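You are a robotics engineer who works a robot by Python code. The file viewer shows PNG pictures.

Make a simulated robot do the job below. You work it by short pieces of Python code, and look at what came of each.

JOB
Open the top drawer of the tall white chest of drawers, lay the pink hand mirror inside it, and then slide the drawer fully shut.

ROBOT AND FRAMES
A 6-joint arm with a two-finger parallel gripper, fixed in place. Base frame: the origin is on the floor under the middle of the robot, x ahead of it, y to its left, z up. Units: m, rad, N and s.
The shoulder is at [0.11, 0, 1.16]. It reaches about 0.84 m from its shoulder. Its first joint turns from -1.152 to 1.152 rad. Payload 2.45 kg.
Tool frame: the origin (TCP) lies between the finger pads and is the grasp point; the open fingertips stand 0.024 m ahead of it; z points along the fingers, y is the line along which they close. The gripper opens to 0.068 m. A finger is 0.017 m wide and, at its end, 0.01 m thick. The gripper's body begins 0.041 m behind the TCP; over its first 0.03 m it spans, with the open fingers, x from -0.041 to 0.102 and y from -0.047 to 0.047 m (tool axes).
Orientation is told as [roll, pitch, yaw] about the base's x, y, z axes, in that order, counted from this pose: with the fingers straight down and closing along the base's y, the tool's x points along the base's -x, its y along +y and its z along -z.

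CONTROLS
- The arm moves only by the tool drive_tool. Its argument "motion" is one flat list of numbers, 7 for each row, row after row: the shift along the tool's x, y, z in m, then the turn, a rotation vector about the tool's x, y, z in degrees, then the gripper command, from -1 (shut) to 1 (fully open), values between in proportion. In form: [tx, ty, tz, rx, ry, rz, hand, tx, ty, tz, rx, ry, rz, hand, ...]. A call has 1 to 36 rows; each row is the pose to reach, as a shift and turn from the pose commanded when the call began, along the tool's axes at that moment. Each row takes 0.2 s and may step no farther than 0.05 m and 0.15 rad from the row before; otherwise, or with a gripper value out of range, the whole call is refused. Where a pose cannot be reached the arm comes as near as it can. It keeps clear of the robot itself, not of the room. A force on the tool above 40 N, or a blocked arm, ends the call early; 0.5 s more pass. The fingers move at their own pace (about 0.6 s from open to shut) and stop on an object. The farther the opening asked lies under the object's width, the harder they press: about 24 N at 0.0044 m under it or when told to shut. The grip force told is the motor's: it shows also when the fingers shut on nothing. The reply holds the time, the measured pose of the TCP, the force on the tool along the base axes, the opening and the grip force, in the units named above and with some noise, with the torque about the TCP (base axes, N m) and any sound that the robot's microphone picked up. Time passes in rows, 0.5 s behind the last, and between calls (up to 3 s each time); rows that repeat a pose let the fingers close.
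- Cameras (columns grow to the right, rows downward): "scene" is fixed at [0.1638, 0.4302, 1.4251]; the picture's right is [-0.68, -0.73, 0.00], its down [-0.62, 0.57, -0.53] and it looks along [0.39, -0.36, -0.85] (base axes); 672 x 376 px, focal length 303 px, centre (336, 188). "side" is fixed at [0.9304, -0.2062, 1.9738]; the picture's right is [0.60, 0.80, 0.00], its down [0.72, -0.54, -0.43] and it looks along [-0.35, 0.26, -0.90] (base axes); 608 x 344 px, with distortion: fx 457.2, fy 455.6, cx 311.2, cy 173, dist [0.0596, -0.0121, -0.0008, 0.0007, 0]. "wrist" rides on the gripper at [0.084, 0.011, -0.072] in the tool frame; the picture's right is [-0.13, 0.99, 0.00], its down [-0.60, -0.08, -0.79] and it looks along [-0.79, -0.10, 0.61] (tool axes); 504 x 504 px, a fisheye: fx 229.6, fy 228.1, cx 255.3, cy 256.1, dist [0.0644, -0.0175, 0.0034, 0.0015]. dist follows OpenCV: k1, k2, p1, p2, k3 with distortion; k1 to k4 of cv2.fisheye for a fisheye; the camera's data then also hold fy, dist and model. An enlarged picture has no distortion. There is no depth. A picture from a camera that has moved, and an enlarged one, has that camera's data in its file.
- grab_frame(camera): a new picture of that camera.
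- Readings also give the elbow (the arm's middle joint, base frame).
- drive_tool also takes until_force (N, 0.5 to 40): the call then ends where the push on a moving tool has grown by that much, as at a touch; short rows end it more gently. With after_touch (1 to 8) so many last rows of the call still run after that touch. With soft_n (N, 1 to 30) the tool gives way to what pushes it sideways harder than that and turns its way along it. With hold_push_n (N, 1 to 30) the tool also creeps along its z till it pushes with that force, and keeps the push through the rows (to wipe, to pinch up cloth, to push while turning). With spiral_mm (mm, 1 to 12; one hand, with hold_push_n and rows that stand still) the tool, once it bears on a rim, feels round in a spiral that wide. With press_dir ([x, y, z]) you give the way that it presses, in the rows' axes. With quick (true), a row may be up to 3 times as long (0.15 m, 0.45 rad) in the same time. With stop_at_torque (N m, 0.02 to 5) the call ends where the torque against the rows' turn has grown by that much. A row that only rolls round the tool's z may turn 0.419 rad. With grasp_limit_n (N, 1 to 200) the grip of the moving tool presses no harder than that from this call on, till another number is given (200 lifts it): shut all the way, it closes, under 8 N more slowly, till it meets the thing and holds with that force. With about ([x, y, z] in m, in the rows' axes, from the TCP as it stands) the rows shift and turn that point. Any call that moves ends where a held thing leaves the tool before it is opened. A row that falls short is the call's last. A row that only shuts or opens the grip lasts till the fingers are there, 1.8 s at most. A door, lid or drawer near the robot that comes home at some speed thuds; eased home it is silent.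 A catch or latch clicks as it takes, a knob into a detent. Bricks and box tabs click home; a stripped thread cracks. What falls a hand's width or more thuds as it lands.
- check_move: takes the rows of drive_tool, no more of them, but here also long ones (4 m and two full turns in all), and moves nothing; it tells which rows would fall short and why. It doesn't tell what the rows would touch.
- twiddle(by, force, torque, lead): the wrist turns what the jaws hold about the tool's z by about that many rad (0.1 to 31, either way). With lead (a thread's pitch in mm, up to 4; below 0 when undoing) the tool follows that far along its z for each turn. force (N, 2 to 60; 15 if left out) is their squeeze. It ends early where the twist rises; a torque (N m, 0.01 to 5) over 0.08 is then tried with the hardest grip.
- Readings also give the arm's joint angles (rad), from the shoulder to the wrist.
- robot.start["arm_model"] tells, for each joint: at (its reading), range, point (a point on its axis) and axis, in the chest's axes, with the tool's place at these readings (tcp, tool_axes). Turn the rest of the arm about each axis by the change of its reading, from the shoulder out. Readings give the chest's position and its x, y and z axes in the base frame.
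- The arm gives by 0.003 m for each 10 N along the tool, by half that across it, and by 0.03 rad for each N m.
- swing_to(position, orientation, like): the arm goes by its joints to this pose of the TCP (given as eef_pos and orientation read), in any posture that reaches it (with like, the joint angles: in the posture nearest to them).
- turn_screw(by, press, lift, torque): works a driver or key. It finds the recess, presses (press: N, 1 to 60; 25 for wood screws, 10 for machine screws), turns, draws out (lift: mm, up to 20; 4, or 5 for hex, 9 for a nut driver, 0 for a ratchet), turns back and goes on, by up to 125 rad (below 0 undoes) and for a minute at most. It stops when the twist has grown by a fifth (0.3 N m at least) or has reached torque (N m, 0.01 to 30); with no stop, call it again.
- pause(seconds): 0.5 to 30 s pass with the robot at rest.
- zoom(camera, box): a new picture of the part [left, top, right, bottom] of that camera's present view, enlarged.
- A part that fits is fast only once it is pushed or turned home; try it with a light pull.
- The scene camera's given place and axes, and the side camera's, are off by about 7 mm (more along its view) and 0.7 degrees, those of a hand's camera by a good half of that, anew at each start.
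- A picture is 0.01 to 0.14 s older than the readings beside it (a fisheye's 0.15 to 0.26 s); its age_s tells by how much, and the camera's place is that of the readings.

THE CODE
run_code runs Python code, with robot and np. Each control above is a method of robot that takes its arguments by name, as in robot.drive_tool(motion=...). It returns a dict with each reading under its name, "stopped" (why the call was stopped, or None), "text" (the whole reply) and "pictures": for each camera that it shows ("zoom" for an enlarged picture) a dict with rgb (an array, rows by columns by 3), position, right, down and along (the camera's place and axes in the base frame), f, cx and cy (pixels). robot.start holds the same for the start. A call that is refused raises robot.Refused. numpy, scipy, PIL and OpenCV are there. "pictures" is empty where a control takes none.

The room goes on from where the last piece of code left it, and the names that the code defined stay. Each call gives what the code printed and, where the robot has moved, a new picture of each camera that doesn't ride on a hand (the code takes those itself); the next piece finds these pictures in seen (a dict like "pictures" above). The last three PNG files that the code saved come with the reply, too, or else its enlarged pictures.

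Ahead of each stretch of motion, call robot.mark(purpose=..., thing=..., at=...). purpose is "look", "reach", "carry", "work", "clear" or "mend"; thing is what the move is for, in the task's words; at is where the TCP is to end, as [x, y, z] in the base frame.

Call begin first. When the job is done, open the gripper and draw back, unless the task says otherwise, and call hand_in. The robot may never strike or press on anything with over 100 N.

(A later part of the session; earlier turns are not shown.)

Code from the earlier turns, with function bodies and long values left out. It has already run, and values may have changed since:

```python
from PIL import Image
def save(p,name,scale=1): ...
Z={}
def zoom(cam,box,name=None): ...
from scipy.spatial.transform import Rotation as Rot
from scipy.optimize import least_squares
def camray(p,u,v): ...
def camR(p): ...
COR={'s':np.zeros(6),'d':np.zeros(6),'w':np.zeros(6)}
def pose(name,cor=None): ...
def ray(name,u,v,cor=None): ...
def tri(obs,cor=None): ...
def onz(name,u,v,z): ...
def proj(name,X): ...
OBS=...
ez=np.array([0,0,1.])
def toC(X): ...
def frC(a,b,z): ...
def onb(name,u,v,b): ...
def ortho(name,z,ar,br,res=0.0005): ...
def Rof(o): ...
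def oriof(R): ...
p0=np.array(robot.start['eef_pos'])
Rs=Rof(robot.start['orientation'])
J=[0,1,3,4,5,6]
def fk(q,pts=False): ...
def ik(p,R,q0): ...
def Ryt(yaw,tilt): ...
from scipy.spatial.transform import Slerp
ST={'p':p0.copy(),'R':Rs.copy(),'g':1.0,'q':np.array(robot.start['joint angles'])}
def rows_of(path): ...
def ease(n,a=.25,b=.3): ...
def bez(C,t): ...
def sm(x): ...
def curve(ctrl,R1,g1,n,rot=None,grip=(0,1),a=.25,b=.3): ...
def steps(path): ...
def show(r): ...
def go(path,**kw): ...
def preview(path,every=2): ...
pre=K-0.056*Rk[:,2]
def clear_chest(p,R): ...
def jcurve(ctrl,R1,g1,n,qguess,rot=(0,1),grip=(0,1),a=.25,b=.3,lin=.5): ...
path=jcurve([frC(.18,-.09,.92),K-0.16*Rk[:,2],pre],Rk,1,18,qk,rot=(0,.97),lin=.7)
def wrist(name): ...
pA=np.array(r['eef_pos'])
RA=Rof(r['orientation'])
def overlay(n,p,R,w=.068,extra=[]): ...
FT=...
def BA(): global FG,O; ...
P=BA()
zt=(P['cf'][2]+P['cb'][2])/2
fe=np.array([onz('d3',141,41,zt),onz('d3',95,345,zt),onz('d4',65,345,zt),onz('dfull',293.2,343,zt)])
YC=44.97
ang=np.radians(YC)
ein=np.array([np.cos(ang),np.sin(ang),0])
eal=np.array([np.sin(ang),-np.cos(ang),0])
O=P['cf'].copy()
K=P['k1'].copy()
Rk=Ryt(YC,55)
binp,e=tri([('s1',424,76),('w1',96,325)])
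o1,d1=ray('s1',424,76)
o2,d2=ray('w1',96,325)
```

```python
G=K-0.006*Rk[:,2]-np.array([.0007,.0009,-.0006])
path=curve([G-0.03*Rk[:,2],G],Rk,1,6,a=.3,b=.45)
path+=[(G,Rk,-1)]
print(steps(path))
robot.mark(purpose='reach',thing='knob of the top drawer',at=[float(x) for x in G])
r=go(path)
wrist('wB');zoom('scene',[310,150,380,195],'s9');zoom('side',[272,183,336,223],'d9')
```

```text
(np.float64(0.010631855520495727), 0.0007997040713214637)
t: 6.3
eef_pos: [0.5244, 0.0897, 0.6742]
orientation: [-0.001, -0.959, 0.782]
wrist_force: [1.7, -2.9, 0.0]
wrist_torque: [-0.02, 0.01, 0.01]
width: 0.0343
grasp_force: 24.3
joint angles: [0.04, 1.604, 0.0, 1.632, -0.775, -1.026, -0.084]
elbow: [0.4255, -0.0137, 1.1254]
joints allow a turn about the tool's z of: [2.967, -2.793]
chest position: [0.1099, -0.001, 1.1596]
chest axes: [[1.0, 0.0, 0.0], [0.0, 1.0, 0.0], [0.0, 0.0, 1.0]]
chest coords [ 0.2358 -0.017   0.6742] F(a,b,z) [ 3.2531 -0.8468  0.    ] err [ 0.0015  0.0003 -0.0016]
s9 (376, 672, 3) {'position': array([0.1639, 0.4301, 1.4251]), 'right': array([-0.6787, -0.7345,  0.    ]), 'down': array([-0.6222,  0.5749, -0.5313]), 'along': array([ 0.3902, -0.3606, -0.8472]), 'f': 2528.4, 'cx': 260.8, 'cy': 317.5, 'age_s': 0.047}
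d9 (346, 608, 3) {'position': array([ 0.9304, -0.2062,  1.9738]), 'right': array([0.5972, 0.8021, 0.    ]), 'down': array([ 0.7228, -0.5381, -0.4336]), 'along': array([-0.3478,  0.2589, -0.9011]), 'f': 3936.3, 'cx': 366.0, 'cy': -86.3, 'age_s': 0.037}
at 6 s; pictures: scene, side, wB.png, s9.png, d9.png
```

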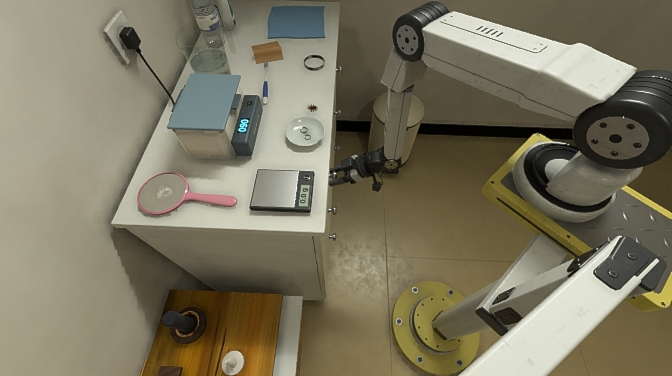

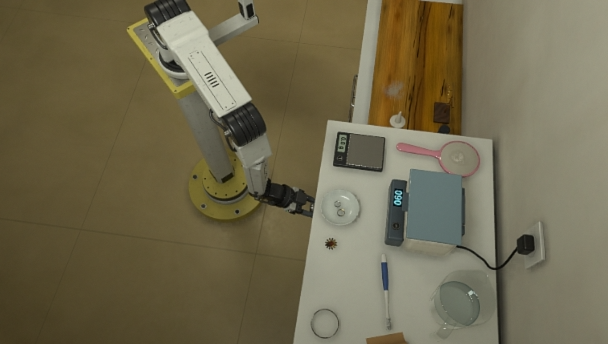

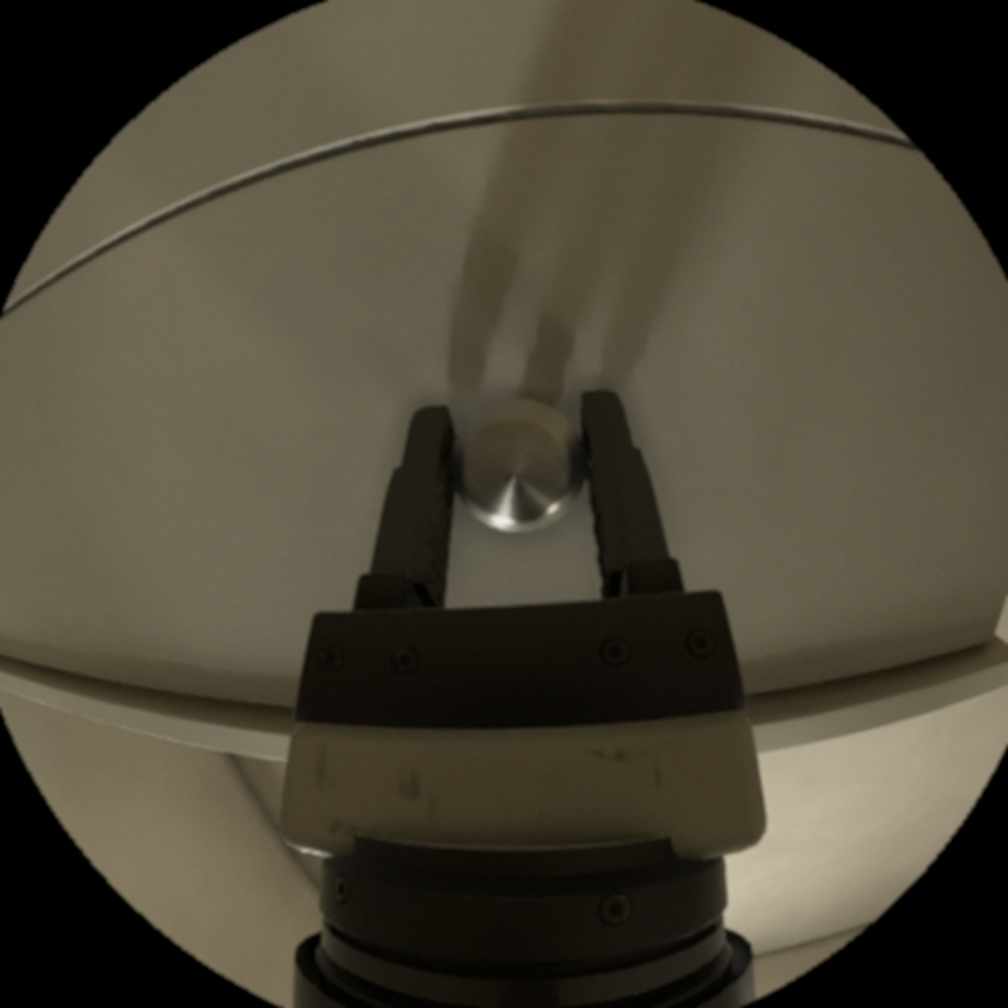

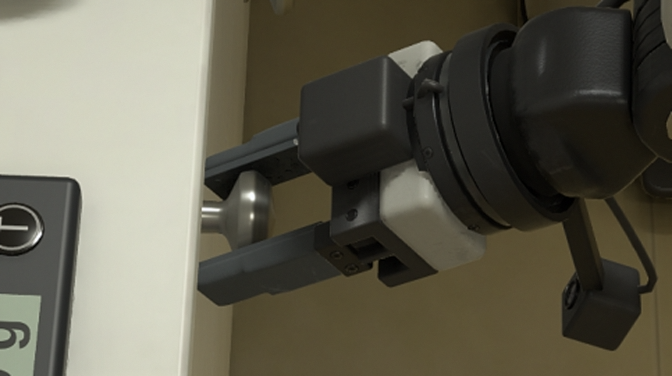

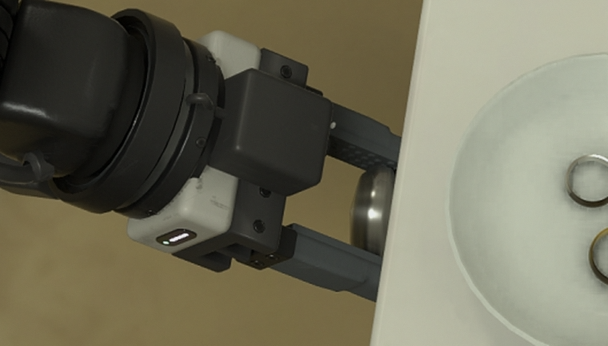

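```python
G_meas=np.array(r['eef_pos'])
end=ST['p']-0.24*ein
path=curve([end],Rk,-1,18,a=.3,b=.3)
print(steps(path),robot.check_move(motion=rows_of(path))['text'])
robot.mark(purpose='work',thing='top drawer',at=[float(x) for x in end])
r=go(path,soft_n=10)
wrist('wC');zoom('scene',[290,0,500,260],'s11');zoom('side',[190,110,350,344],'d11')
```

```text
(np.float64(0.017050838464374513), 4.523895448370252e-17) every row is in reach
t: 10.3
eef_pos: [0.3558, -0.0789, 0.676]
orientation: [0.0, -0.961, 0.79]
wrist_force: [6.6, 1.1, 0.9]
wrist_torque: [0.07, -0.01, 0.17]
width: 0.0343
grasp_force: 23.8
joint angles: [0.906, 1.637, 0.0, 1.831, -1.463, -0.958, -0.4]
elbow: [0.303, -0.2467, 1.1082]
joints allow a turn about the tool's z of: [3.316, -2.618]
chest position: [0.11, -0.001, 1.1596]
chest axes: [[1.0, 0.0, -0.0001], [0.0, 1.0, 0.0], [0.0001, 0.0, 1.0]]
chest coords [ 0.236  -0.2554  0.676 ] F(a,b,z) [3.8862 5.4468 0.9   ] err [0. 0. 0.]
s11 (376, 672, 3) {'position': array([0.164 , 0.4302, 1.4251]), 'right': array([-0.6787, -0.7345,  0.0001]), 'down': array([-0.6222,  0.5749, -0.5313]), 'along': array([ 0.3902, -0.3606, -0.8472]), 'f': 437.6, 'cx': 250.7, 'cy': 271.9, 'age_s': 0.043}
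d11 (346, 608, 3) {'position': array([ 0.9304, -0.2062,  1.9738]), 'right': array([0.5972, 0.8021, 0.    ]), 'down': array([ 0.7228, -0.5381, -0.4336]), 'along': array([-0.3478,  0.2589, -0.9011]), 'f': 676.8, 'cx': 364.5, 'cy': 93.3, 'age_s': 0.033}
at 10 s; pictures: scene, side, wC.png, s11.png, d11.png
```

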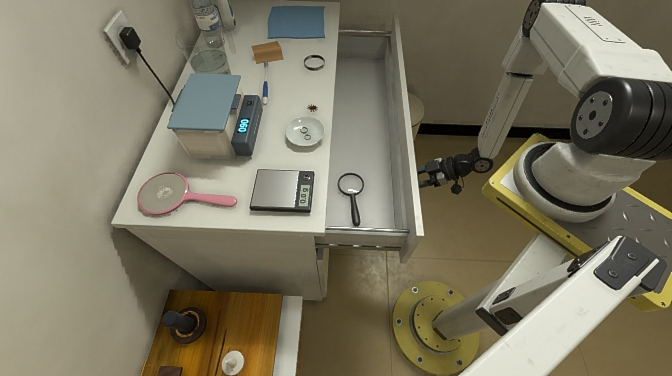

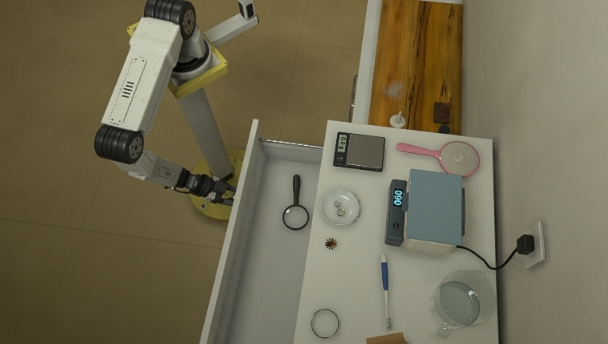

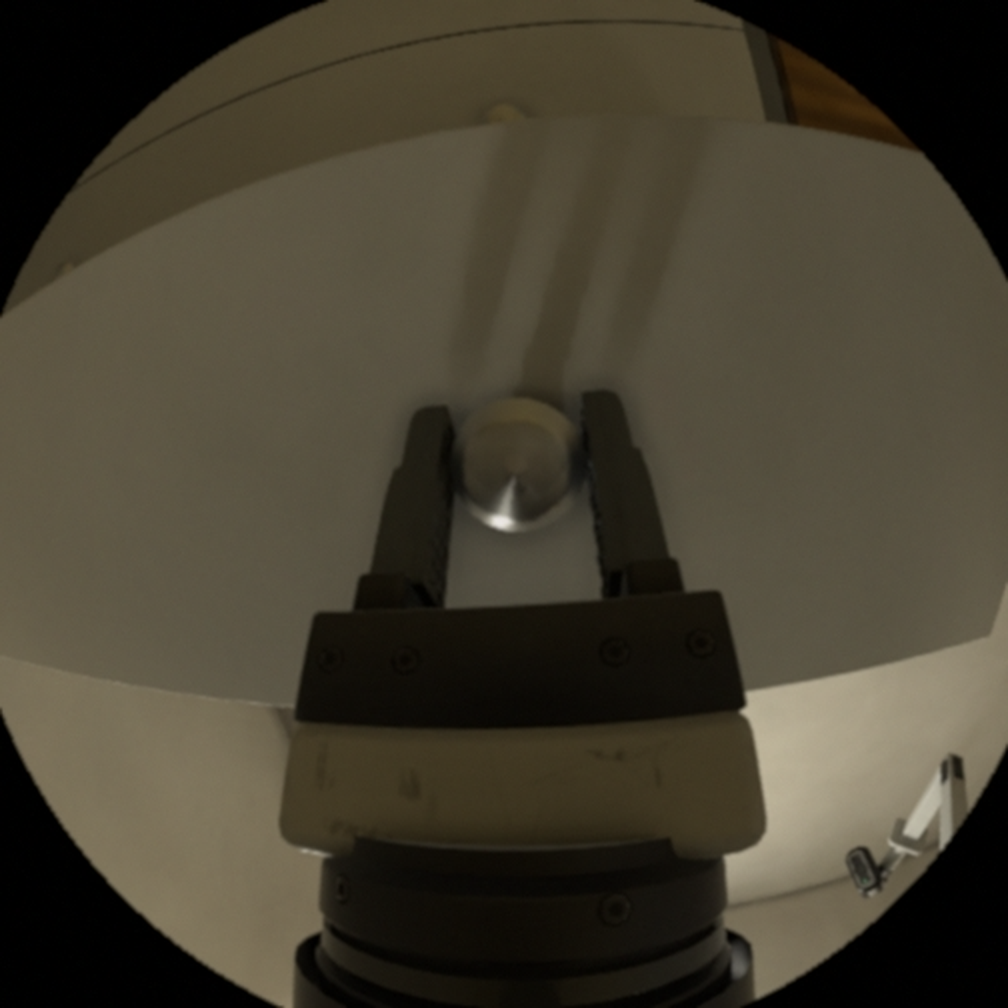

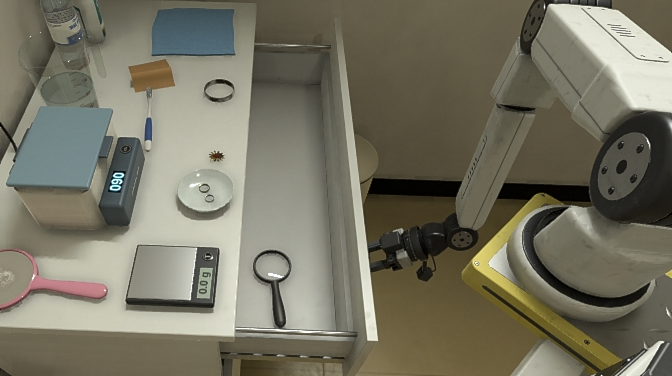

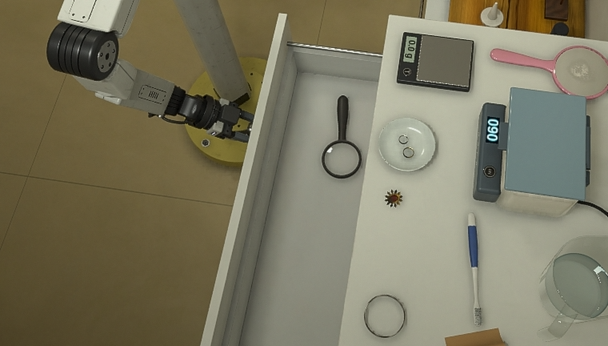

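```python
zoom('scene',[310,160,440,265],'s12');zoom('side',[215,112,345,240],'d12');zoom('scene',[325,165,385,230],'s13')
```

```text
s12 (376, 672, 3) {'position': array([0.164 , 0.4302, 1.4251]), 'right': array([-0.6787, -0.7345,  0.0001]), 'down': array([-0.6222,  0.5749, -0.5313]), 'along': array([ 0.3902, -0.3606, -0.8472]), 'f': 1083.6, 'cx': 196.3, 'cy': 100.3, 'age_s': 0.043}
d12 (346, 608, 3) {'position': array([ 0.9304, -0.2062,  1.9738]), 'right': array([0.5972, 0.8021, 0.    ]), 'down': array([ 0.7228, -0.5381, -0.4336]), 'along': array([-0.3478,  0.2589, -0.9011]), 'f': 1231.8, 'cx': 387.7, 'cy': 164.6, 'age_s': 0.033}
s13 (376, 672, 3) {'position': array([0.164 , 0.4302, 1.4251]), 'right': array([-0.6787, -0.7345,  0.0001]), 'down': array([-0.6222,  0.5749, -0.5313]), 'along': array([ 0.3902, -0.3606, -0.8472]), 'f': 1750.4, 'cx': 226.1, 'cy': 133.0, 'age_s': 0.043}
at 10 s; pictures: s12.png, d12.png, s13.png
```

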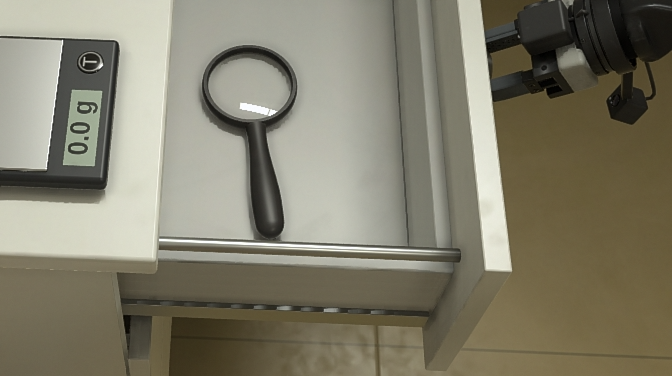

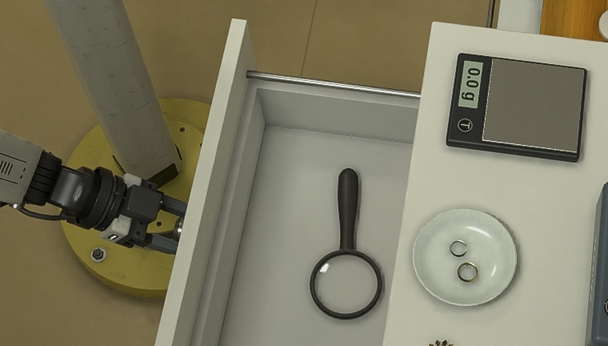

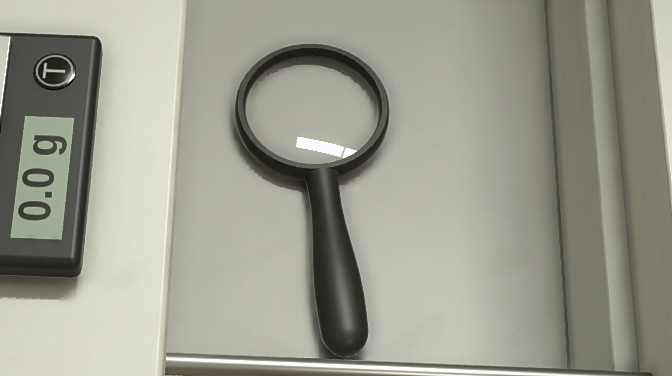

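```python
def tc(obs): X,e=tri(obs);return toC(X),e
print('lens',tc([('s13',312,111),('d12',346,284)]))
print('handle end',tc([('s13',343,334),('d12',348.5,178)]))
print('front top outer',tc([('s12',511,271),('d12',232,19)]))
print('front top inner',tc([('s12',485,270),('d12',247,20)]))
print('rail end',tc([('s12',459,255),('d12',248,74)]))
print('far floor corner / near floor corner')
for z in(.58,.59,.60,.61): print(z,toC(onz('s11',321,83,z)),toC(onz('d12',266,125,z)),toC(onz('d12',218,345,z)),toC(onz('s12',408,245,z)))
print('lid',tc([('s1',176,105),('d2',133,223)]),tc([('s1',94,98),('d2',391,255)]))
ims=[ortho(n,0.808,(0.0,0.15),(0.16,0.49),0.00035) for n in('s3','d2','w4')]
Image.fromarray(np.vstack(ims)).save('o.png')
```

```text
lens (array([ 0.2497, -0.0631,  0.607 ]), array([0., 0.]))
handle end (array([ 0.1154, -0.0814,  0.6087]), array([0.0003, 0.0003]))
front top outer (array([ 0.0131, -0.2268,  0.7745]), array([0.0001, 0.0001]))
front top inner (array([ 0.0125, -0.2096,  0.7755]), array([0.0004, 0.0004]))
rail end (array([ 0.0486, -0.2083,  0.7154]), array([0.0008, 0.0008]))
far floor corner / near floor corner
0.58 [ 0.9359 -0.2023  0.58  ] [ 0.0445 -0.1997  0.58  ] [ 0.3359 -0.2011  0.58  ] [ 0.1152 -0.2005  0.58  ]
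0.59 [ 0.9217 -0.2003  0.59  ] [ 0.0494 -0.1978  0.59  ] [ 0.3387 -0.1992  0.59  ] [ 0.1107 -0.1985  0.59  ]
0.6 [ 0.9075 -0.1983  0.6   ] [ 0.0544 -0.1959  0.6   ] [ 0.3416 -0.1973  0.6   ] [ 0.1063 -0.1965  0.6   ]
0.61 [ 0.8933 -0.1963  0.61  ] [ 0.0593 -0.194   0.61  ] [ 0.3444 -0.1954  0.61  ] [ 0.1018 -0.1945  0.61  ]
lid (array([0.1841, 0.2338, 0.9082]), array([0.0007, 0.0007])) (array([0.1869, 0.3607, 0.9144]), array([0.0011, 0.0011]))
at 10 s; pictures: o.png
```

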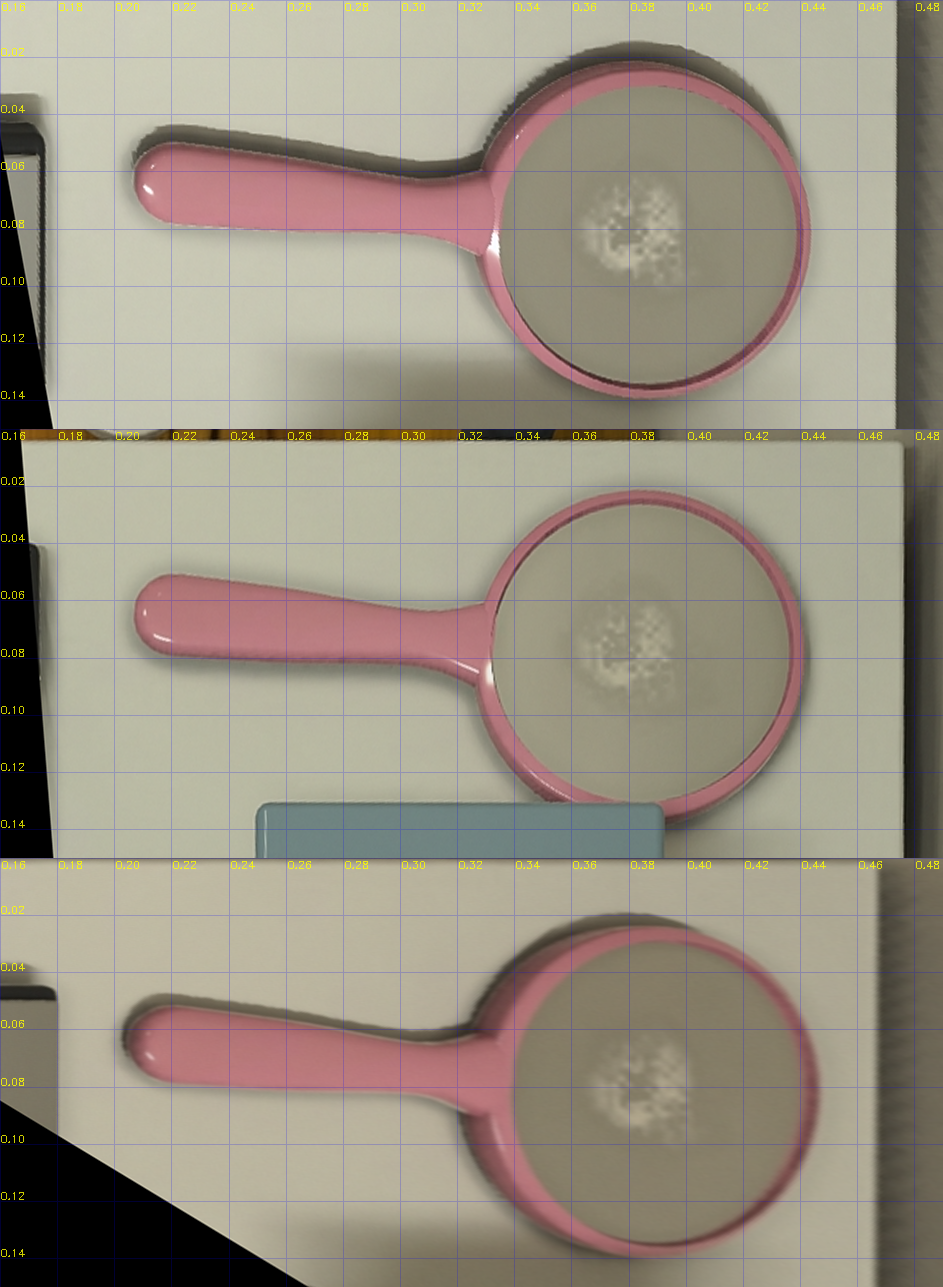

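```python
pull=toC(G_meas)[1]-toC(ST['p'])[1];print('pull',pull)
Gopen=ST['p'].copy()
BOX={'chest':([0,0,0],[.97,.48,.80]),'scale':([.04,.03,.8],[.155,.175,.821]),'cleaner':([.18,.19,.8],[.37,.39,.92]),'dish':([.21,.01,.8],[.33,.12,.825]),
'front':([.012,-.228,.565],[.955,-.196,.776]),'magn':([.10,-.105,.59],[.292,-.02,.62]),'floor':([.05,-.2,.5],[.92,.1,.597]),'side':([.03,-.2,.5],[.055,.1,.72])}
HP=np.array([[x,y,z] for x in(-.008,.008) for y in(-.04,-.02,.02,.04) for z in np.linspace(.0235,-.04,5)]+[[x,y,z] for x in(-.047,0,.045) for y in(-.05,0,.05) for z in np.linspace(-.041,-.21,12)]+[[x,y,z] for x in(.065,.085,.105) for y in(-.01,.03) for z in(-.055,-.1)])
def clr(p,R,pts=None):
    H=(p+(HP if pts is None else pts)@R.T-O)@np.array([eal,ein,ez]).T
    d={k:np.linalg.norm(np.maximum(0,np.maximum(np.array(lo)-H,H-np.array(hi))),axis=1).min() for k,(lo,hi) in BOX.items()}
    return ' '.join('%s %.3f'%(k,d[k]) for k in sorted(d,key=d.get)[:2])
def preview(path,every=1,held=None):
    q=ST['q'];print('steps',steps(path))
    for i,(p,R,g) in enumerate(path):
        q,e=ik(p,R,q)
        if i%every==0 or i==len(path)-1: print(i,toC(p).round(3),np.degrees(oriof(R)).round(),'q',np.round(q[J],2),round(e,4),clr(p,R),'' if held is None else '| '+clr(p,R,held))
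    print(robot.check_move(motion=rows_of(path))['text'])
TM=15;YM=YC-5.4;Rm=Ryt(YM,TM)
bg=.298;ag=.0648+(bg-.2215)*.0948
zT=0.800+0.001+.0235*np.cos(np.radians(TM))+.008*np.sin(np.radians(TM))
cp=frC(ag,bg,.8055);Gm=cp+Rm[:,2]*(zT-cp[2])/Rm[2,2];print(Gm,toC(Gm))
preM=Gm-0.04*Rm[:,2]
qm=np.array([-.685,1.5,0,.6,0,.75,0])
path=jcurve([frC(.236,-.32,.73),frC(.25,-.36,.98),frC(.17,-.12,.90),preM-0.16*Rm[:,2]-.03*ein,preM],Rm,.62,30,qm,rot=(0.03,.97),lin=.7,a=.2,b=.25)
path=[(p,R,.62) for p,R,g in path]
preview(path)
```

```text
pull 0.23843637393175723
[0.6273 0.4247 0.8258] [0.0715 0.2926 0.8258]
len 0.805958150446843
steps (np.float64(0.03211598390713516), 0.12554293111907192)
0 [ 0.236 -0.259  0.679] [  0. -55.  44.] q [ 0.91  1.62  1.85 -1.46 -0.96 -0.4 ] 0.0 front 0.006 floor 0.076 
1 [ 0.236 -0.267  0.688] [  2. -55.  41.] q [ 0.95  1.6   1.89 -1.46 -0.96 -0.4 ] 0.0 front 0.013 floor 0.087 
2 [ 0.236 -0.277  0.705] [  4. -54.  36.] q [ 0.99  1.54  1.96 -1.44 -0.94 -0.4 ] 0.0 front 0.021 floor 0.106 
3 [ 0.236 -0.286  0.728] [  6. -51.  32.] q [ 1.01  1.45  2.06 -1.4  -0.9  -0.39] 0.0 front 0.030 floor 0.131 
4 [ 0.235 -0.292  0.757] [  7. -47.  30.] q [ 1.    1.33  2.17 -1.36 -0.85 -0.37] 0.0 front 0.035 floor 0.159 
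5 [ 0.233 -0.292  0.788] [  7. -43.  30.] q [ 0.96  1.19  2.29 -1.3  -0.79 -0.36] 0.0 front 0.035 side 0.165 
6 [ 0.228 -0.284  0.819] [  5. -38.  33.] q [ 0.88  1.04  2.39 -1.25 -0.72 -0.34] 0.0 front 0.043 side 0.170 
7 [ 0.222 -0.267  0.846] [  3. -34.  39.] q [ 0.75  0.91  2.48 -1.19 -0.65 -0.33] 0.0 front 0.056 side 0.173 
8 [ 0.214 -0.245  0.868] [  0. -30.  45.] q [ 0.59  0.78  2.53 -1.12 -0.58 -0.31] 0.0 front 0.068 side 0.176 
9 [ 0.206 -0.22   0.885] [ -3. -26.  52.] q [ 0.42  0.68  2.56 -1.06 -0.5  -0.29] 0.0 front 0.083 side 0.179 
10 [ 0.196 -0.192  0.899] [ -5. -23.  59.] q [ 0.25  0.6   2.57 -1.   -0.42 -0.26] 0.0021 front 0.095 side 0.183 
11 [ 0.187 -0.163  0.91 ] [ -7. -20.  64.] q [ 0.1   0.54  2.56 -0.92 -0.35 -0.25] 0.0 front 0.107 dish 0.163 
12 [ 0.178 -0.134  0.919] [ -9. -18.  67.] q [-0.05  0.5   2.53 -0.85 -0.27 -0.24] 0.0 front 0.123 dish 0.141 
13 [ 0.169 -0.104  0.926] [-11. -16.  69.] q [-0.17  0.49  2.48 -0.78 -0.19 -0.22] 0.0 dish 0.123 chest 0.136 
14 [ 0.159 -0.074  0.931] [-12. -14.  70.] q [-0.28  0.49  2.42 -0.71 -0.1  -0.2 ] 0.0 dish 0.110 chest 0.126 
15 [ 0.15  -0.043  0.936] [-13. -13.  69.] q [-0.37  0.5   2.34 -0.64 -0.02 -0.18] 0.0 dish 0.105 scale 0.112 
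16 [ 0.141 -0.013  0.939] [-13. -12.  68.] q [-0.44  0.53  2.26 -0.57  0.06 -0.16] 0.0 scale 0.098 dish 0.103 
17 [0.132 0.018 0.941] [-13. -12.  66.] q [-0.5   0.56  2.16 -0.5   0.14 -0.14] 0.0 scale 0.091 dish 0.107 
18 [0.123 0.049 0.943] [-13. -11.  63.] q [-0.55  0.61  2.05 -0.43  0.21 -0.12] 0.0 scale 0.089 chest 0.110 
19 [0.114 0.08  0.943] [-12. -11.  60.] q [-0.59  0.66  1.94 -0.36  0.29 -0.1 ] 0.0 scale 0.090 cleaner 0.093 
20 [0.106 0.111 0.942] [-11. -12.  57.] q [-0.62  0.72  1.81 -0.3   0.36 -0.08] 0.0 cleaner 0.069 scale 0.089 
21 [0.098 0.142 0.939] [ -9. -12.  53.] q [-0.64  0.79  1.68 -0.24  0.44 -0.07] 0.0 cleaner 0.052 scale 0.087 
22 [0.09  0.172 0.934] [ -8. -12.  50.] q [-0.66  0.87  1.54 -0.18  0.5  -0.05] 0.0 cleaner 0.049 scale 0.084 
23 [0.083 0.202 0.927] [ -6. -13.  47.] q [-0.67  0.96  1.39 -0.12  0.56 -0.04] 0.0 cleaner 0.055 scale 0.081 
24 [0.077 0.229 0.916] [ -4. -13.  44.] q [-0.68  1.05  1.24 -0.08  0.62 -0.02] 0.0 cleaner 0.061 scale 0.086 
25 [0.073 0.251 0.903] [ -2. -14.  42.] q [-0.69  1.14  1.1  -0.04  0.66 -0.01] 0.0 cleaner 0.063 chest 0.077 
26 [0.071 0.266 0.889] [ -0. -14.  40.] q [-0.69  1.22  0.98 -0.01  0.7  -0.  ] 0.0 cleaner 0.060 chest 0.064 
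27 [0.071 0.276 0.876] [  0. -14.  40.] q [-0.69  1.29  0.9   0.    0.71 -0.  ] 0.0 chest 0.051 cleaner 0.057 
28 [0.071 0.281 0.867] [  0. -15.  40.] q [-0.69  1.32  0.85  0.    0.71 -0.  ] 0.0 chest 0.043 cleaner 0.056 
29 [0.071 0.282 0.864] [  0. -15.  40.] q [-0.69  1.33  0.84  0.    0.71 -0.  ] 0.0 chest 0.040 cleaner 0.056 
would fall short: row 11, 12 (row 11: joint 3 at its end (1 is at the shoulder); short by 0.033 m and 0.122 rad; another posture of the arm reaches the last pose)
at 10 s; pictures: scene, side
```

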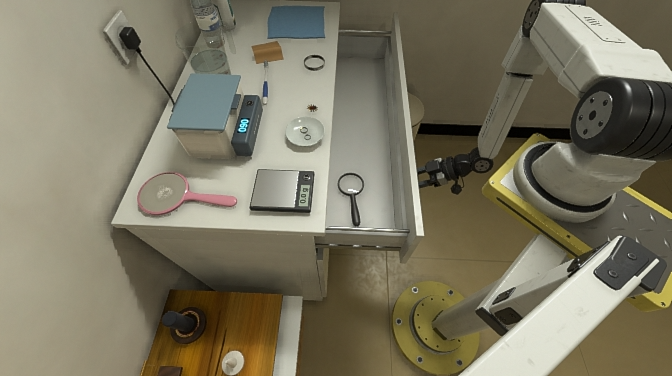

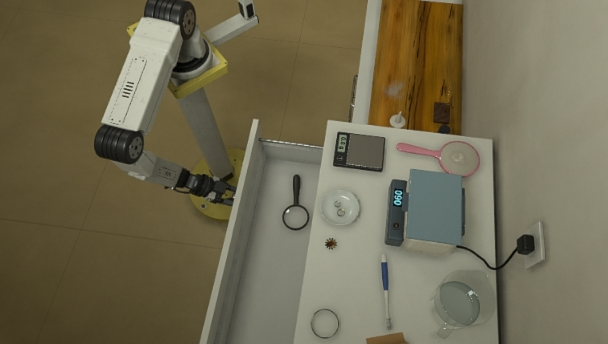

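```python
def untwist(path,R1):
    sl=Slerp([0,1],Rot.from_matrix([ST['R'],R1]));out=[];n=len(path)
    for i,(p,R,g) in enumerate(path):
        M=R.T@sl(sm((i+1)/n)).as_matrix();th=np.arctan2(M[1,0]-M[0,1],M[0,0]+M[1,1])
        out.append((p,R@Rot.from_rotvec([0,0,th]).as_matrix(),g))
    return out
path=jcurve([frC(.236,-.315,.73),frC(.27,-.35,.95),frC(.21,-.12,.85),preM-0.15*Rm[:,2]-.04*ein-.02*eal,preM],Rm,.62,28,qm,rot=(0.0,.97),lin=.7,a=.2,b=.25)
path=untwist([(p,R,.62) for p,R,g in path],Rm)
preview(path)
```

```text
len 0.776853314095173
steps (np.float64(0.033168040080481194), 0.0847635908062601)
0 [ 0.236 -0.259  0.679] [ -0. -55.  45.] q [ 0.91  1.62  1.85 -1.45 -0.95 -0.41] 0.0 front 0.007 floor 0.076 
1 [ 0.236 -0.267  0.69 ] [ -2. -53.  45.] q [ 0.94  1.58  1.91 -1.43 -0.93 -0.45] 0.0 front 0.015 floor 0.089 
2 [ 0.238 -0.278  0.708] [ -3. -51.  45.] q [ 0.96  1.5   1.99 -1.4  -0.9  -0.49] 0.0 front 0.025 floor 0.109 
3 [ 0.239 -0.286  0.734] [ -3. -47.  45.] q [ 0.97  1.4   2.1  -1.36 -0.85 -0.52] 0.0 front 0.034 floor 0.135 
4 [ 0.24  -0.289  0.765] [ -3. -43.  44.] q [ 0.94  1.26  2.21 -1.3  -0.78 -0.52] 0.0 front 0.038 floor 0.164 
5 [ 0.239 -0.282  0.798] [ -2. -38.  44.] q [ 0.86  1.11  2.32 -1.24 -0.72 -0.48] 0.0 front 0.033 side 0.169 
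6 [ 0.235 -0.264  0.825] [  0. -34.  44.] q [ 0.74  0.98  2.4  -1.18 -0.64 -0.4 ] 0.0 front 0.038 side 0.172 
7 [ 0.228 -0.24   0.847] [  1. -29.  44.] q [ 0.58  0.86  2.45 -1.11 -0.57 -0.28] 0.0 front 0.046 side 0.172 
8 [ 0.22  -0.213  0.863] [  2. -25.  44.] q [ 0.41  0.77  2.48 -1.05 -0.49 -0.16] 0.0 front 0.061 side 0.172 
9 [ 0.21  -0.183  0.875] [  1. -22.  44.] q [ 0.24  0.7   2.48 -0.98 -0.41 -0.04] 0.0 front 0.075 side 0.175 
10 [ 0.2   -0.153  0.886] [  0. -20.  43.] q [ 0.09  0.65  2.47 -0.9  -0.33  0.07] 0.0 front 0.094 chest 0.152 
11 [ 0.19  -0.123  0.894] [ -1. -18.  43.] q [-0.05  0.62  2.44 -0.83 -0.24  0.15] 0.0 front 0.117 dish 0.129 
12 [ 0.179 -0.092  0.901] [ -3. -16.  42.] q [-0.18  0.6   2.39 -0.76 -0.16  0.22] 0.0 dish 0.106 chest 0.109 
13 [ 0.169 -0.062  0.907] [ -4. -16.  41.] q [-0.28  0.6   2.33 -0.68 -0.08  0.26] 0.0 dish 0.088 chest 0.095 
14 [ 0.157 -0.031  0.912] [ -5. -15.  41.] q [-0.37  0.61  2.25 -0.61  0.01  0.28] 0.0 dish 0.077 scale 0.079 
15 [0.146 0.    0.916] [ -7. -14.  41.] q [-0.45  0.63  2.17 -0.54  0.09  0.28] 0.0 scale 0.071 dish 0.076 
16 [0.135 0.031 0.92 ] [ -7. -14.  40.] q [-0.51  0.66  2.07 -0.47  0.17  0.27] 0.0 scale 0.069 dish 0.082 
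17 [0.124 0.063 0.922] [ -7. -13.  40.] q [-0.56  0.7   1.96 -0.4   0.25  0.25] 0.0 scale 0.072 dish 0.089 
18 [0.113 0.094 0.924] [ -7. -13.  40.] q [-0.6   0.74  1.85 -0.33  0.33  0.21] 0.0 scale 0.073 cleaner 0.090 
19 [0.103 0.125 0.924] [ -7. -12.  40.] q [-0.63  0.8   1.72 -0.26  0.41  0.18] 0.0 cleaner 0.066 scale 0.074 
20 [0.093 0.157 0.923] [ -6. -12.  40.] q [-0.66  0.87  1.59 -0.2   0.48  0.14] 0.0 cleaner 0.051 scale 0.074 
21 [0.083 0.188 0.92 ] [ -4. -12.  40.] q [-0.67  0.94  1.44 -0.14  0.54  0.1 ] 0.0 cleaner 0.054 scale 0.072 
22 [0.076 0.218 0.913] [ -3. -13.  40.] q [-0.68  1.03  1.29 -0.09  0.6   0.06] 0.0 cleaner 0.062 scale 0.078 
23 [0.071 0.243 0.902] [ -2. -13.  40.] q [-0.69  1.12  1.14 -0.05  0.65  0.03] 0.0 cleaner 0.066 chest 0.077 
24 [0.069 0.262 0.889] [ -0. -13.  40.] q [-0.69  1.21  1.   -0.01  0.69  0.01] 0.0 cleaner 0.062 chest 0.064 
25 [0.069 0.274 0.877] [  0. -14.  40.] q [-0.69  1.28  0.91  0.    0.71 -0.  ] 0.0 chest 0.052 cleaner 0.058 
26 [0.07  0.28  0.868] [  0. -15.  40.] q [-0.69  1.32  0.86  0.    0.71 -0.  ] 0.0 chest 0.043 cleaner 0.057 
27 [0.071 0.282 0.864] [  0. -15.  40.] q [-0.69  1.33  0.84  0.    0.71 -0.  ] 0.0 chest 0.040 cleaner 0.056 
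every row is in reach
at 10 s; pictures: scene, side
```

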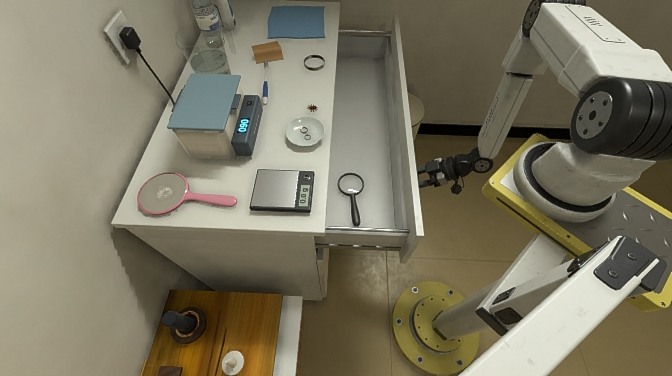

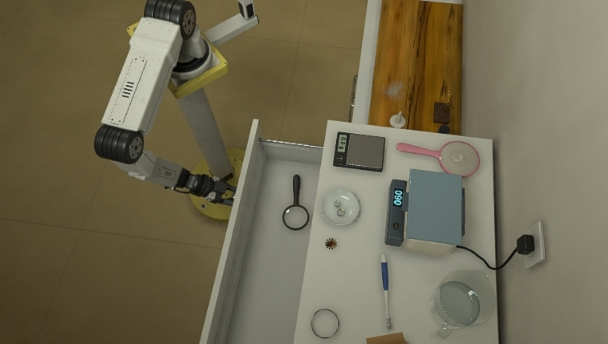

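```python
robot.mark(purpose='clear',thing='knob of the top drawer',at=[float(x) for x in ST['p']])
r=go([(ST['p'],ST['R'],.62)])
assert r['width']>0.05
ST.update(p=np.array(r['eef_pos']),R=Rof(r['orientation']))
path=jcurve([frC(.236,-.315,.73),frC(.27,-.35,.95),frC(.21,-.12,.85),preM-0.15*Rm[:,2]-.04*ein-.02*eal,preM],Rm,.62,28,qm,rot=(0.0,.97),lin=.7,a=.2,b=.25)
path=untwist(path,Rm)
ck=robot.check_move(motion=rows_of(path))['text'];assert 'every row' in ck,ck
robot.mark(purpose='reach',thing='pink hand mirror',at=[float(x) for x in Gm])
r=go(path)
wrist('wD');zoom('wrist',[150,60,370,300],'wD1');zoom('scene',[105,100,285,240],'s14')
```

```text
t: 11.3
eef_pos: [0.3556, -0.0788, 0.6759]
orientation: [0.0, -0.961, 0.789]
wrist_force: [-0.5, 0.0, 0.6]
mean force: [0.38, -0.31, 0.31]
wrist_torque: [0.0, -0.07, 0.0]
width: 0.0559
grasp_force: 0.1
joint angles: [0.906, 1.637, 0.0, 1.831, -1.463, -0.958, -0.4]
elbow: [0.303, -0.2467, 1.1082]
joints allow a turn about the tool's z of: [3.316, -2.618]
chest position: [0.1099, -0.001, 1.1596]
chest axes: [[1.0, 0.0, 0.0], [0.0, 1.0, 0.0], [0.0, 0.0, 1.0]]
chest coords [ 0.2358 -0.2555  0.6759] F(a,b,z) [-0.3534 -0.3537  0.6   ] err [-0.0002  0.0001 -0.0001]
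len 0.776925449753556
t: 17.5
eef_pos: [0.6183, 0.4176, 0.863]
orientation: [0.002, -0.262, 0.684]
wrist_force: [-0.3, 1.2, 0.4]
wrist_torque: [0.0, 0.02, 0.0]
width: 0.0559
grasp_force: 0.1
joint angles: [-0.686, 1.333, 0.0, 0.846, 0.0, 0.703, 0.002]
elbow: [0.3525, 0.1986, 1.2086]
joints allow a turn about the tool's z of: [2.967, -2.967]
chest position: [0.1099, -0.001, 1.1596]
chest axes: [[1.0, 0.0, 0.0], [0.0, 1.0, 0.0], [0.0, 0.0, 1.0]]
chest coords [0.0702 0.2812 0.863 ] F(a,b,z) [-1.061   0.6358  0.4   ] err [-0.001  -0.0005 -0.0014]
wD1 (504, 504, 3) {'position': array([0.5345, 0.3617, 0.9107]), 'right': array([-0.5307,  0.8469,  0.0336]), 'down': array([0.345 , 0.1797, 0.9213]), 'along': array([ 0.7741,  0.5006, -0.3875]), 'f': 355.8, 'cx': 239.6, 'cy': 429.4, 'age_s': 0.217}
s14 (376, 672, 3) {'position': array([0.1639, 0.4302, 1.4251]), 'right': array([-0.6787, -0.7345,  0.    ]), 'down': array([-0.6222,  0.5749, -0.5313]), 'along': array([ 0.3902, -0.3606, -0.8472]), 'f': 812.7, 'cx': 714.7, 'cy': 236.3, 'age_s': 0.033}
at 17 s; pictures: scene, side, wD.png, wD1.png, s14.png
```

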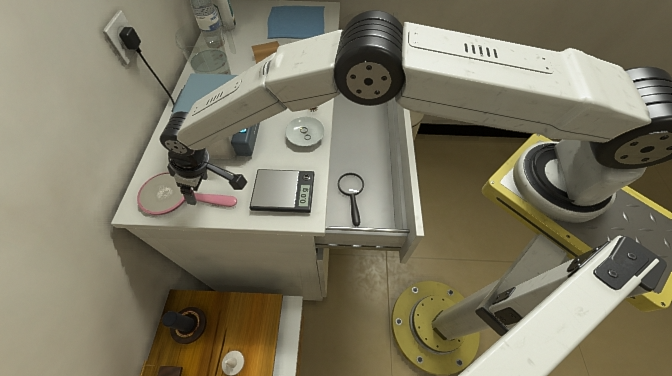

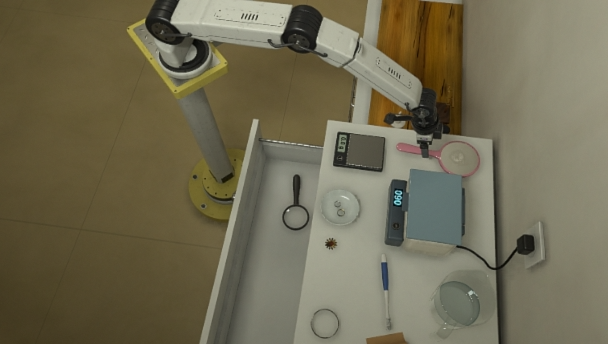

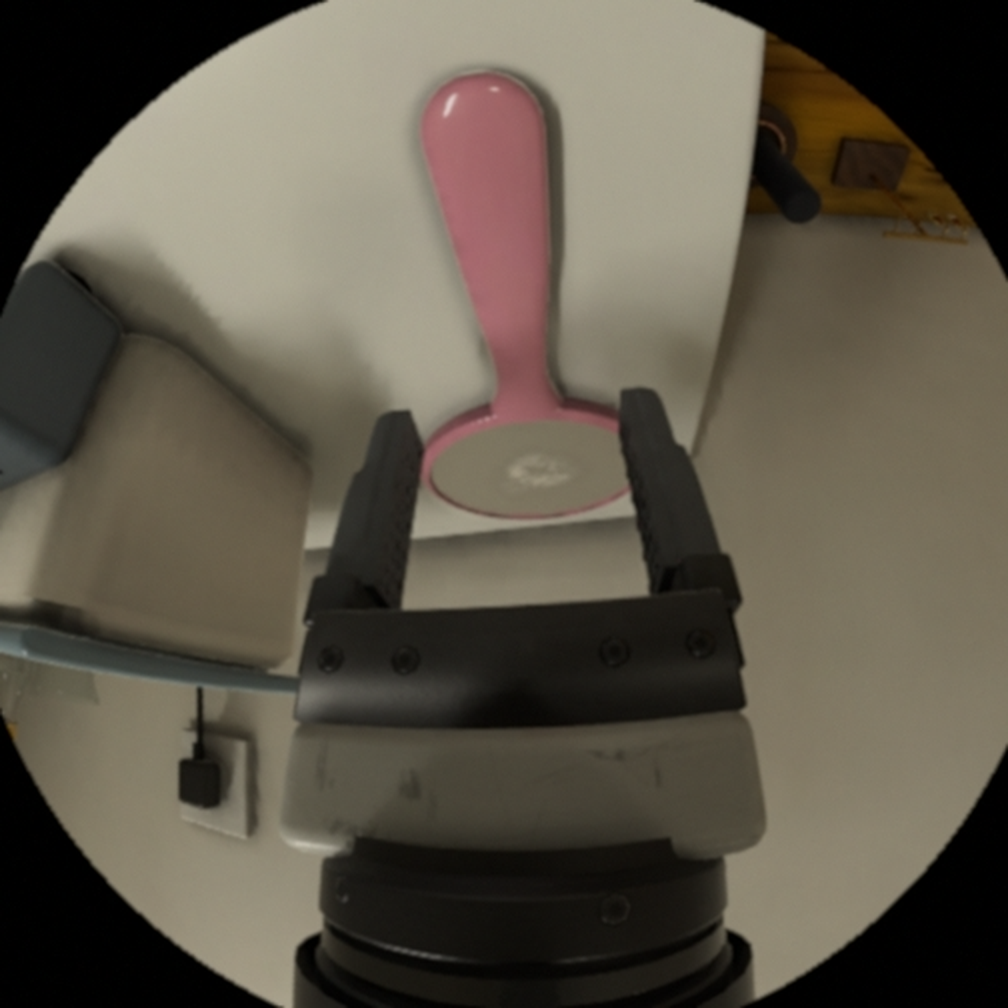

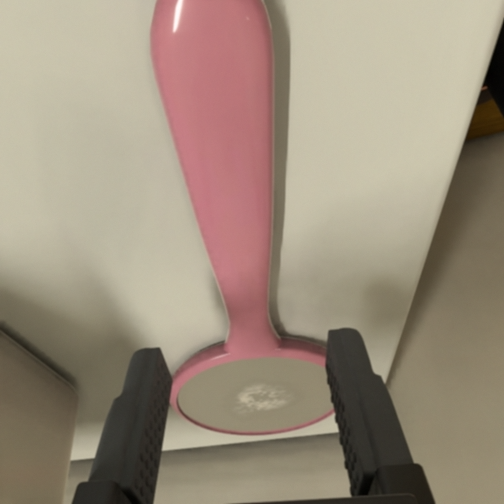

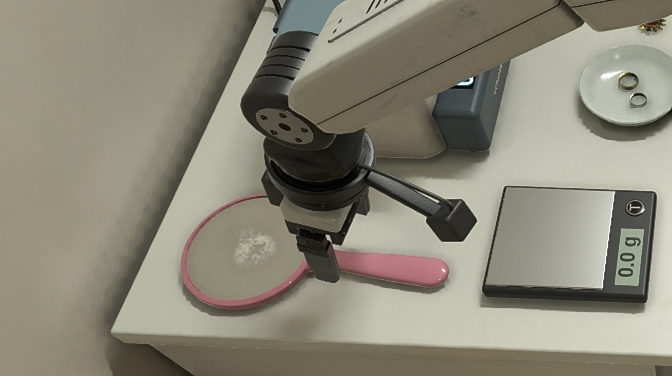

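```python
zoom('wrist',[150,20,400,290],'wD2')
ims=[ortho('wD2',z,(-0.01,0.14),(0.16,0.49),0.00035) for z in(0.800,0.806)]
Image.fromarray(np.vstack(ims)).save('o.png')
```

```text
wD2 (504, 504, 3) {'position': array([0.5345, 0.3617, 0.9107]), 'right': array([-0.5307,  0.8469,  0.0336]), 'down': array([0.345 , 0.1797, 0.9213]), 'along': array([ 0.7741,  0.5006, -0.3875]), 'f': 174.8, 'cx': 129.0, 'cy': 374.6, 'age_s': 0.217}
at 17 s; pictures: wD2.png, o.png
```

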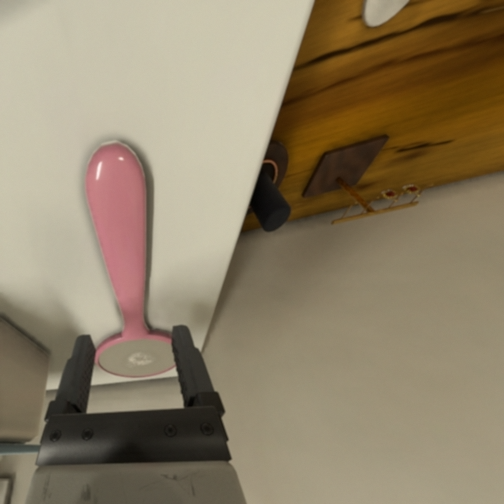

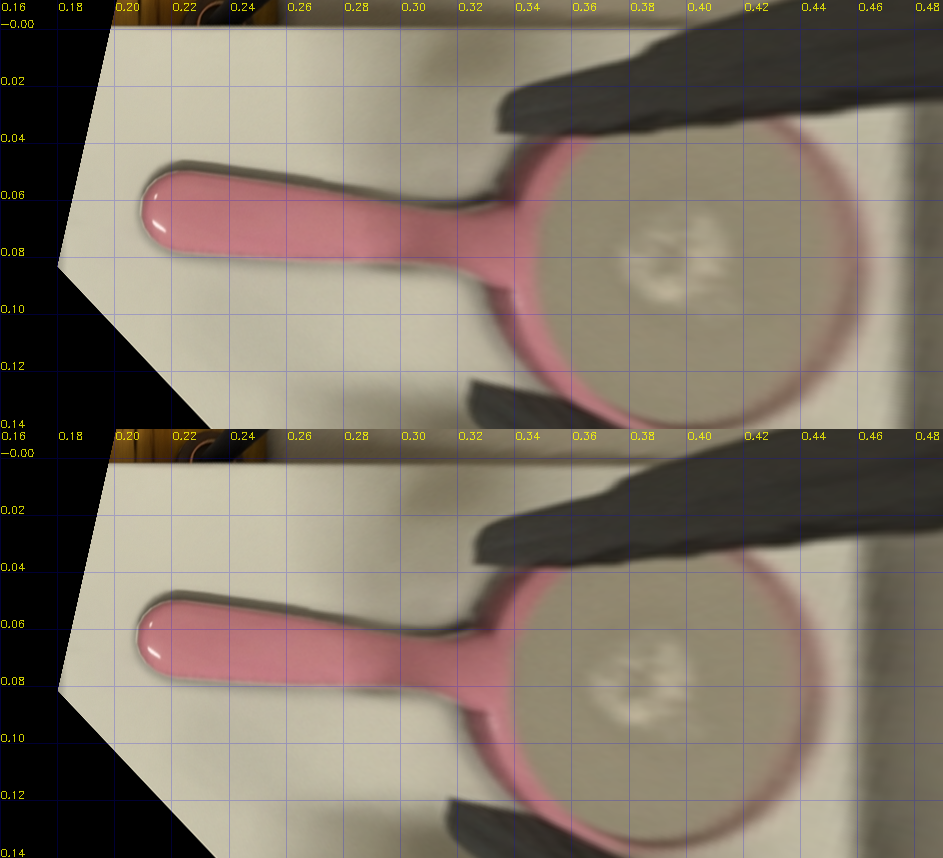

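```python
Gc=Gm+np.array([0,0,.0012])-.0006*eal+.001*ein
path=curve([Gc],Rm,0.1,9,a=.2,b=.35,grip=(0,.8))
r=go(path,until_force=4)
if r['stopped'] is None:
    r=go([(ST['p'],Rm,-1)])
wrist('wE');zoom('scene',[125,150,265,230],'s15');zoom('side',[385,115,505,183],'d15')
```

```text
t: 19.7
eef_pos: [0.6282, 0.4243, 0.8249]
orientation: [0.001, -0.261, 0.689]
wrist_force: [0.0, 0.9, -0.1]
wrist_torque: [0.01, 0.0, 0.02]
width: 0.0388
grasp_force: 0.1
joint angles: [-0.686, 1.497, 0.0, 0.634, 0.003, 0.75, -0.007]
elbow: [0.3563, 0.201, 1.1557]
joints allow a turn about the tool's z of: [2.967, -2.967]
chest position: [0.1099, -0.001, 1.1596]
chest axes: [[1.0, 0.0, 0.0], [0.0, 1.0, 0.0], [0.0, 0.0, 1.0]]
chest coords [0.0725 0.2929 0.8249] F(a,b,z) [-0.6367  0.6361 -0.1   ] err [ 0.0006 -0.0016 -0.0021]
t: 20.5
eef_pos: [0.6283, 0.4243, 0.8249]
orientation: [0.0, -0.261, 0.689]
wrist_force: [0.8, 0.0, 0.2]
mean force: [-0.14, 0.18, -0.08]
wrist_torque: [0.0, -0.02, 0.04]
width: 0.0195
grasp_force: 23.8
joint angles: [-0.686, 1.497, 0.0, 0.634, 0.003, 0.75, -0.007]
elbow: [0.3563, 0.201, 1.1557]
joints allow a turn about the tool's z of: [2.967, -2.967]
chest position: [0.1099, -0.001, 1.1596]
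chest axes: [[1.0, 0.0, 0.0], [0.0, 1.0, 0.0], [0.0, 0.0, 1.0]]
chest coords [0.0726 0.293  0.8249] F(a,b,z) [0.5654 0.566  0.2   ] err [ 0.0007 -0.0016 -0.0021]
s15 (376, 672, 3) {'position': array([0.1638, 0.4302, 1.4251]), 'right': array([-0.6787, -0.7345,  0.    ]), 'down': array([-0.6222,  0.5749, -0.5313]), 'along': array([ 0.3902, -0.3606, -0.8472]), 'f': 1422.2, 'cx': 998.7, 'cy': 178.6, 'age_s': 0.026}
d15 (346, 608, 3) {'position': array([ 0.9304, -0.2062,  1.9738]), 'right': array([0.5972, 0.8021, 0.    ]), 'down': array([ 0.7228, -0.5381, -0.4336]), 'along': array([-0.3478,  0.2589, -0.9011]), 'f': 2322.9, 'cx': -369.8, 'cy': 294.6, 'age_s': 0.049}
at 21 s; pictures: scene, side, wE.png, s15.png, d15.png
```

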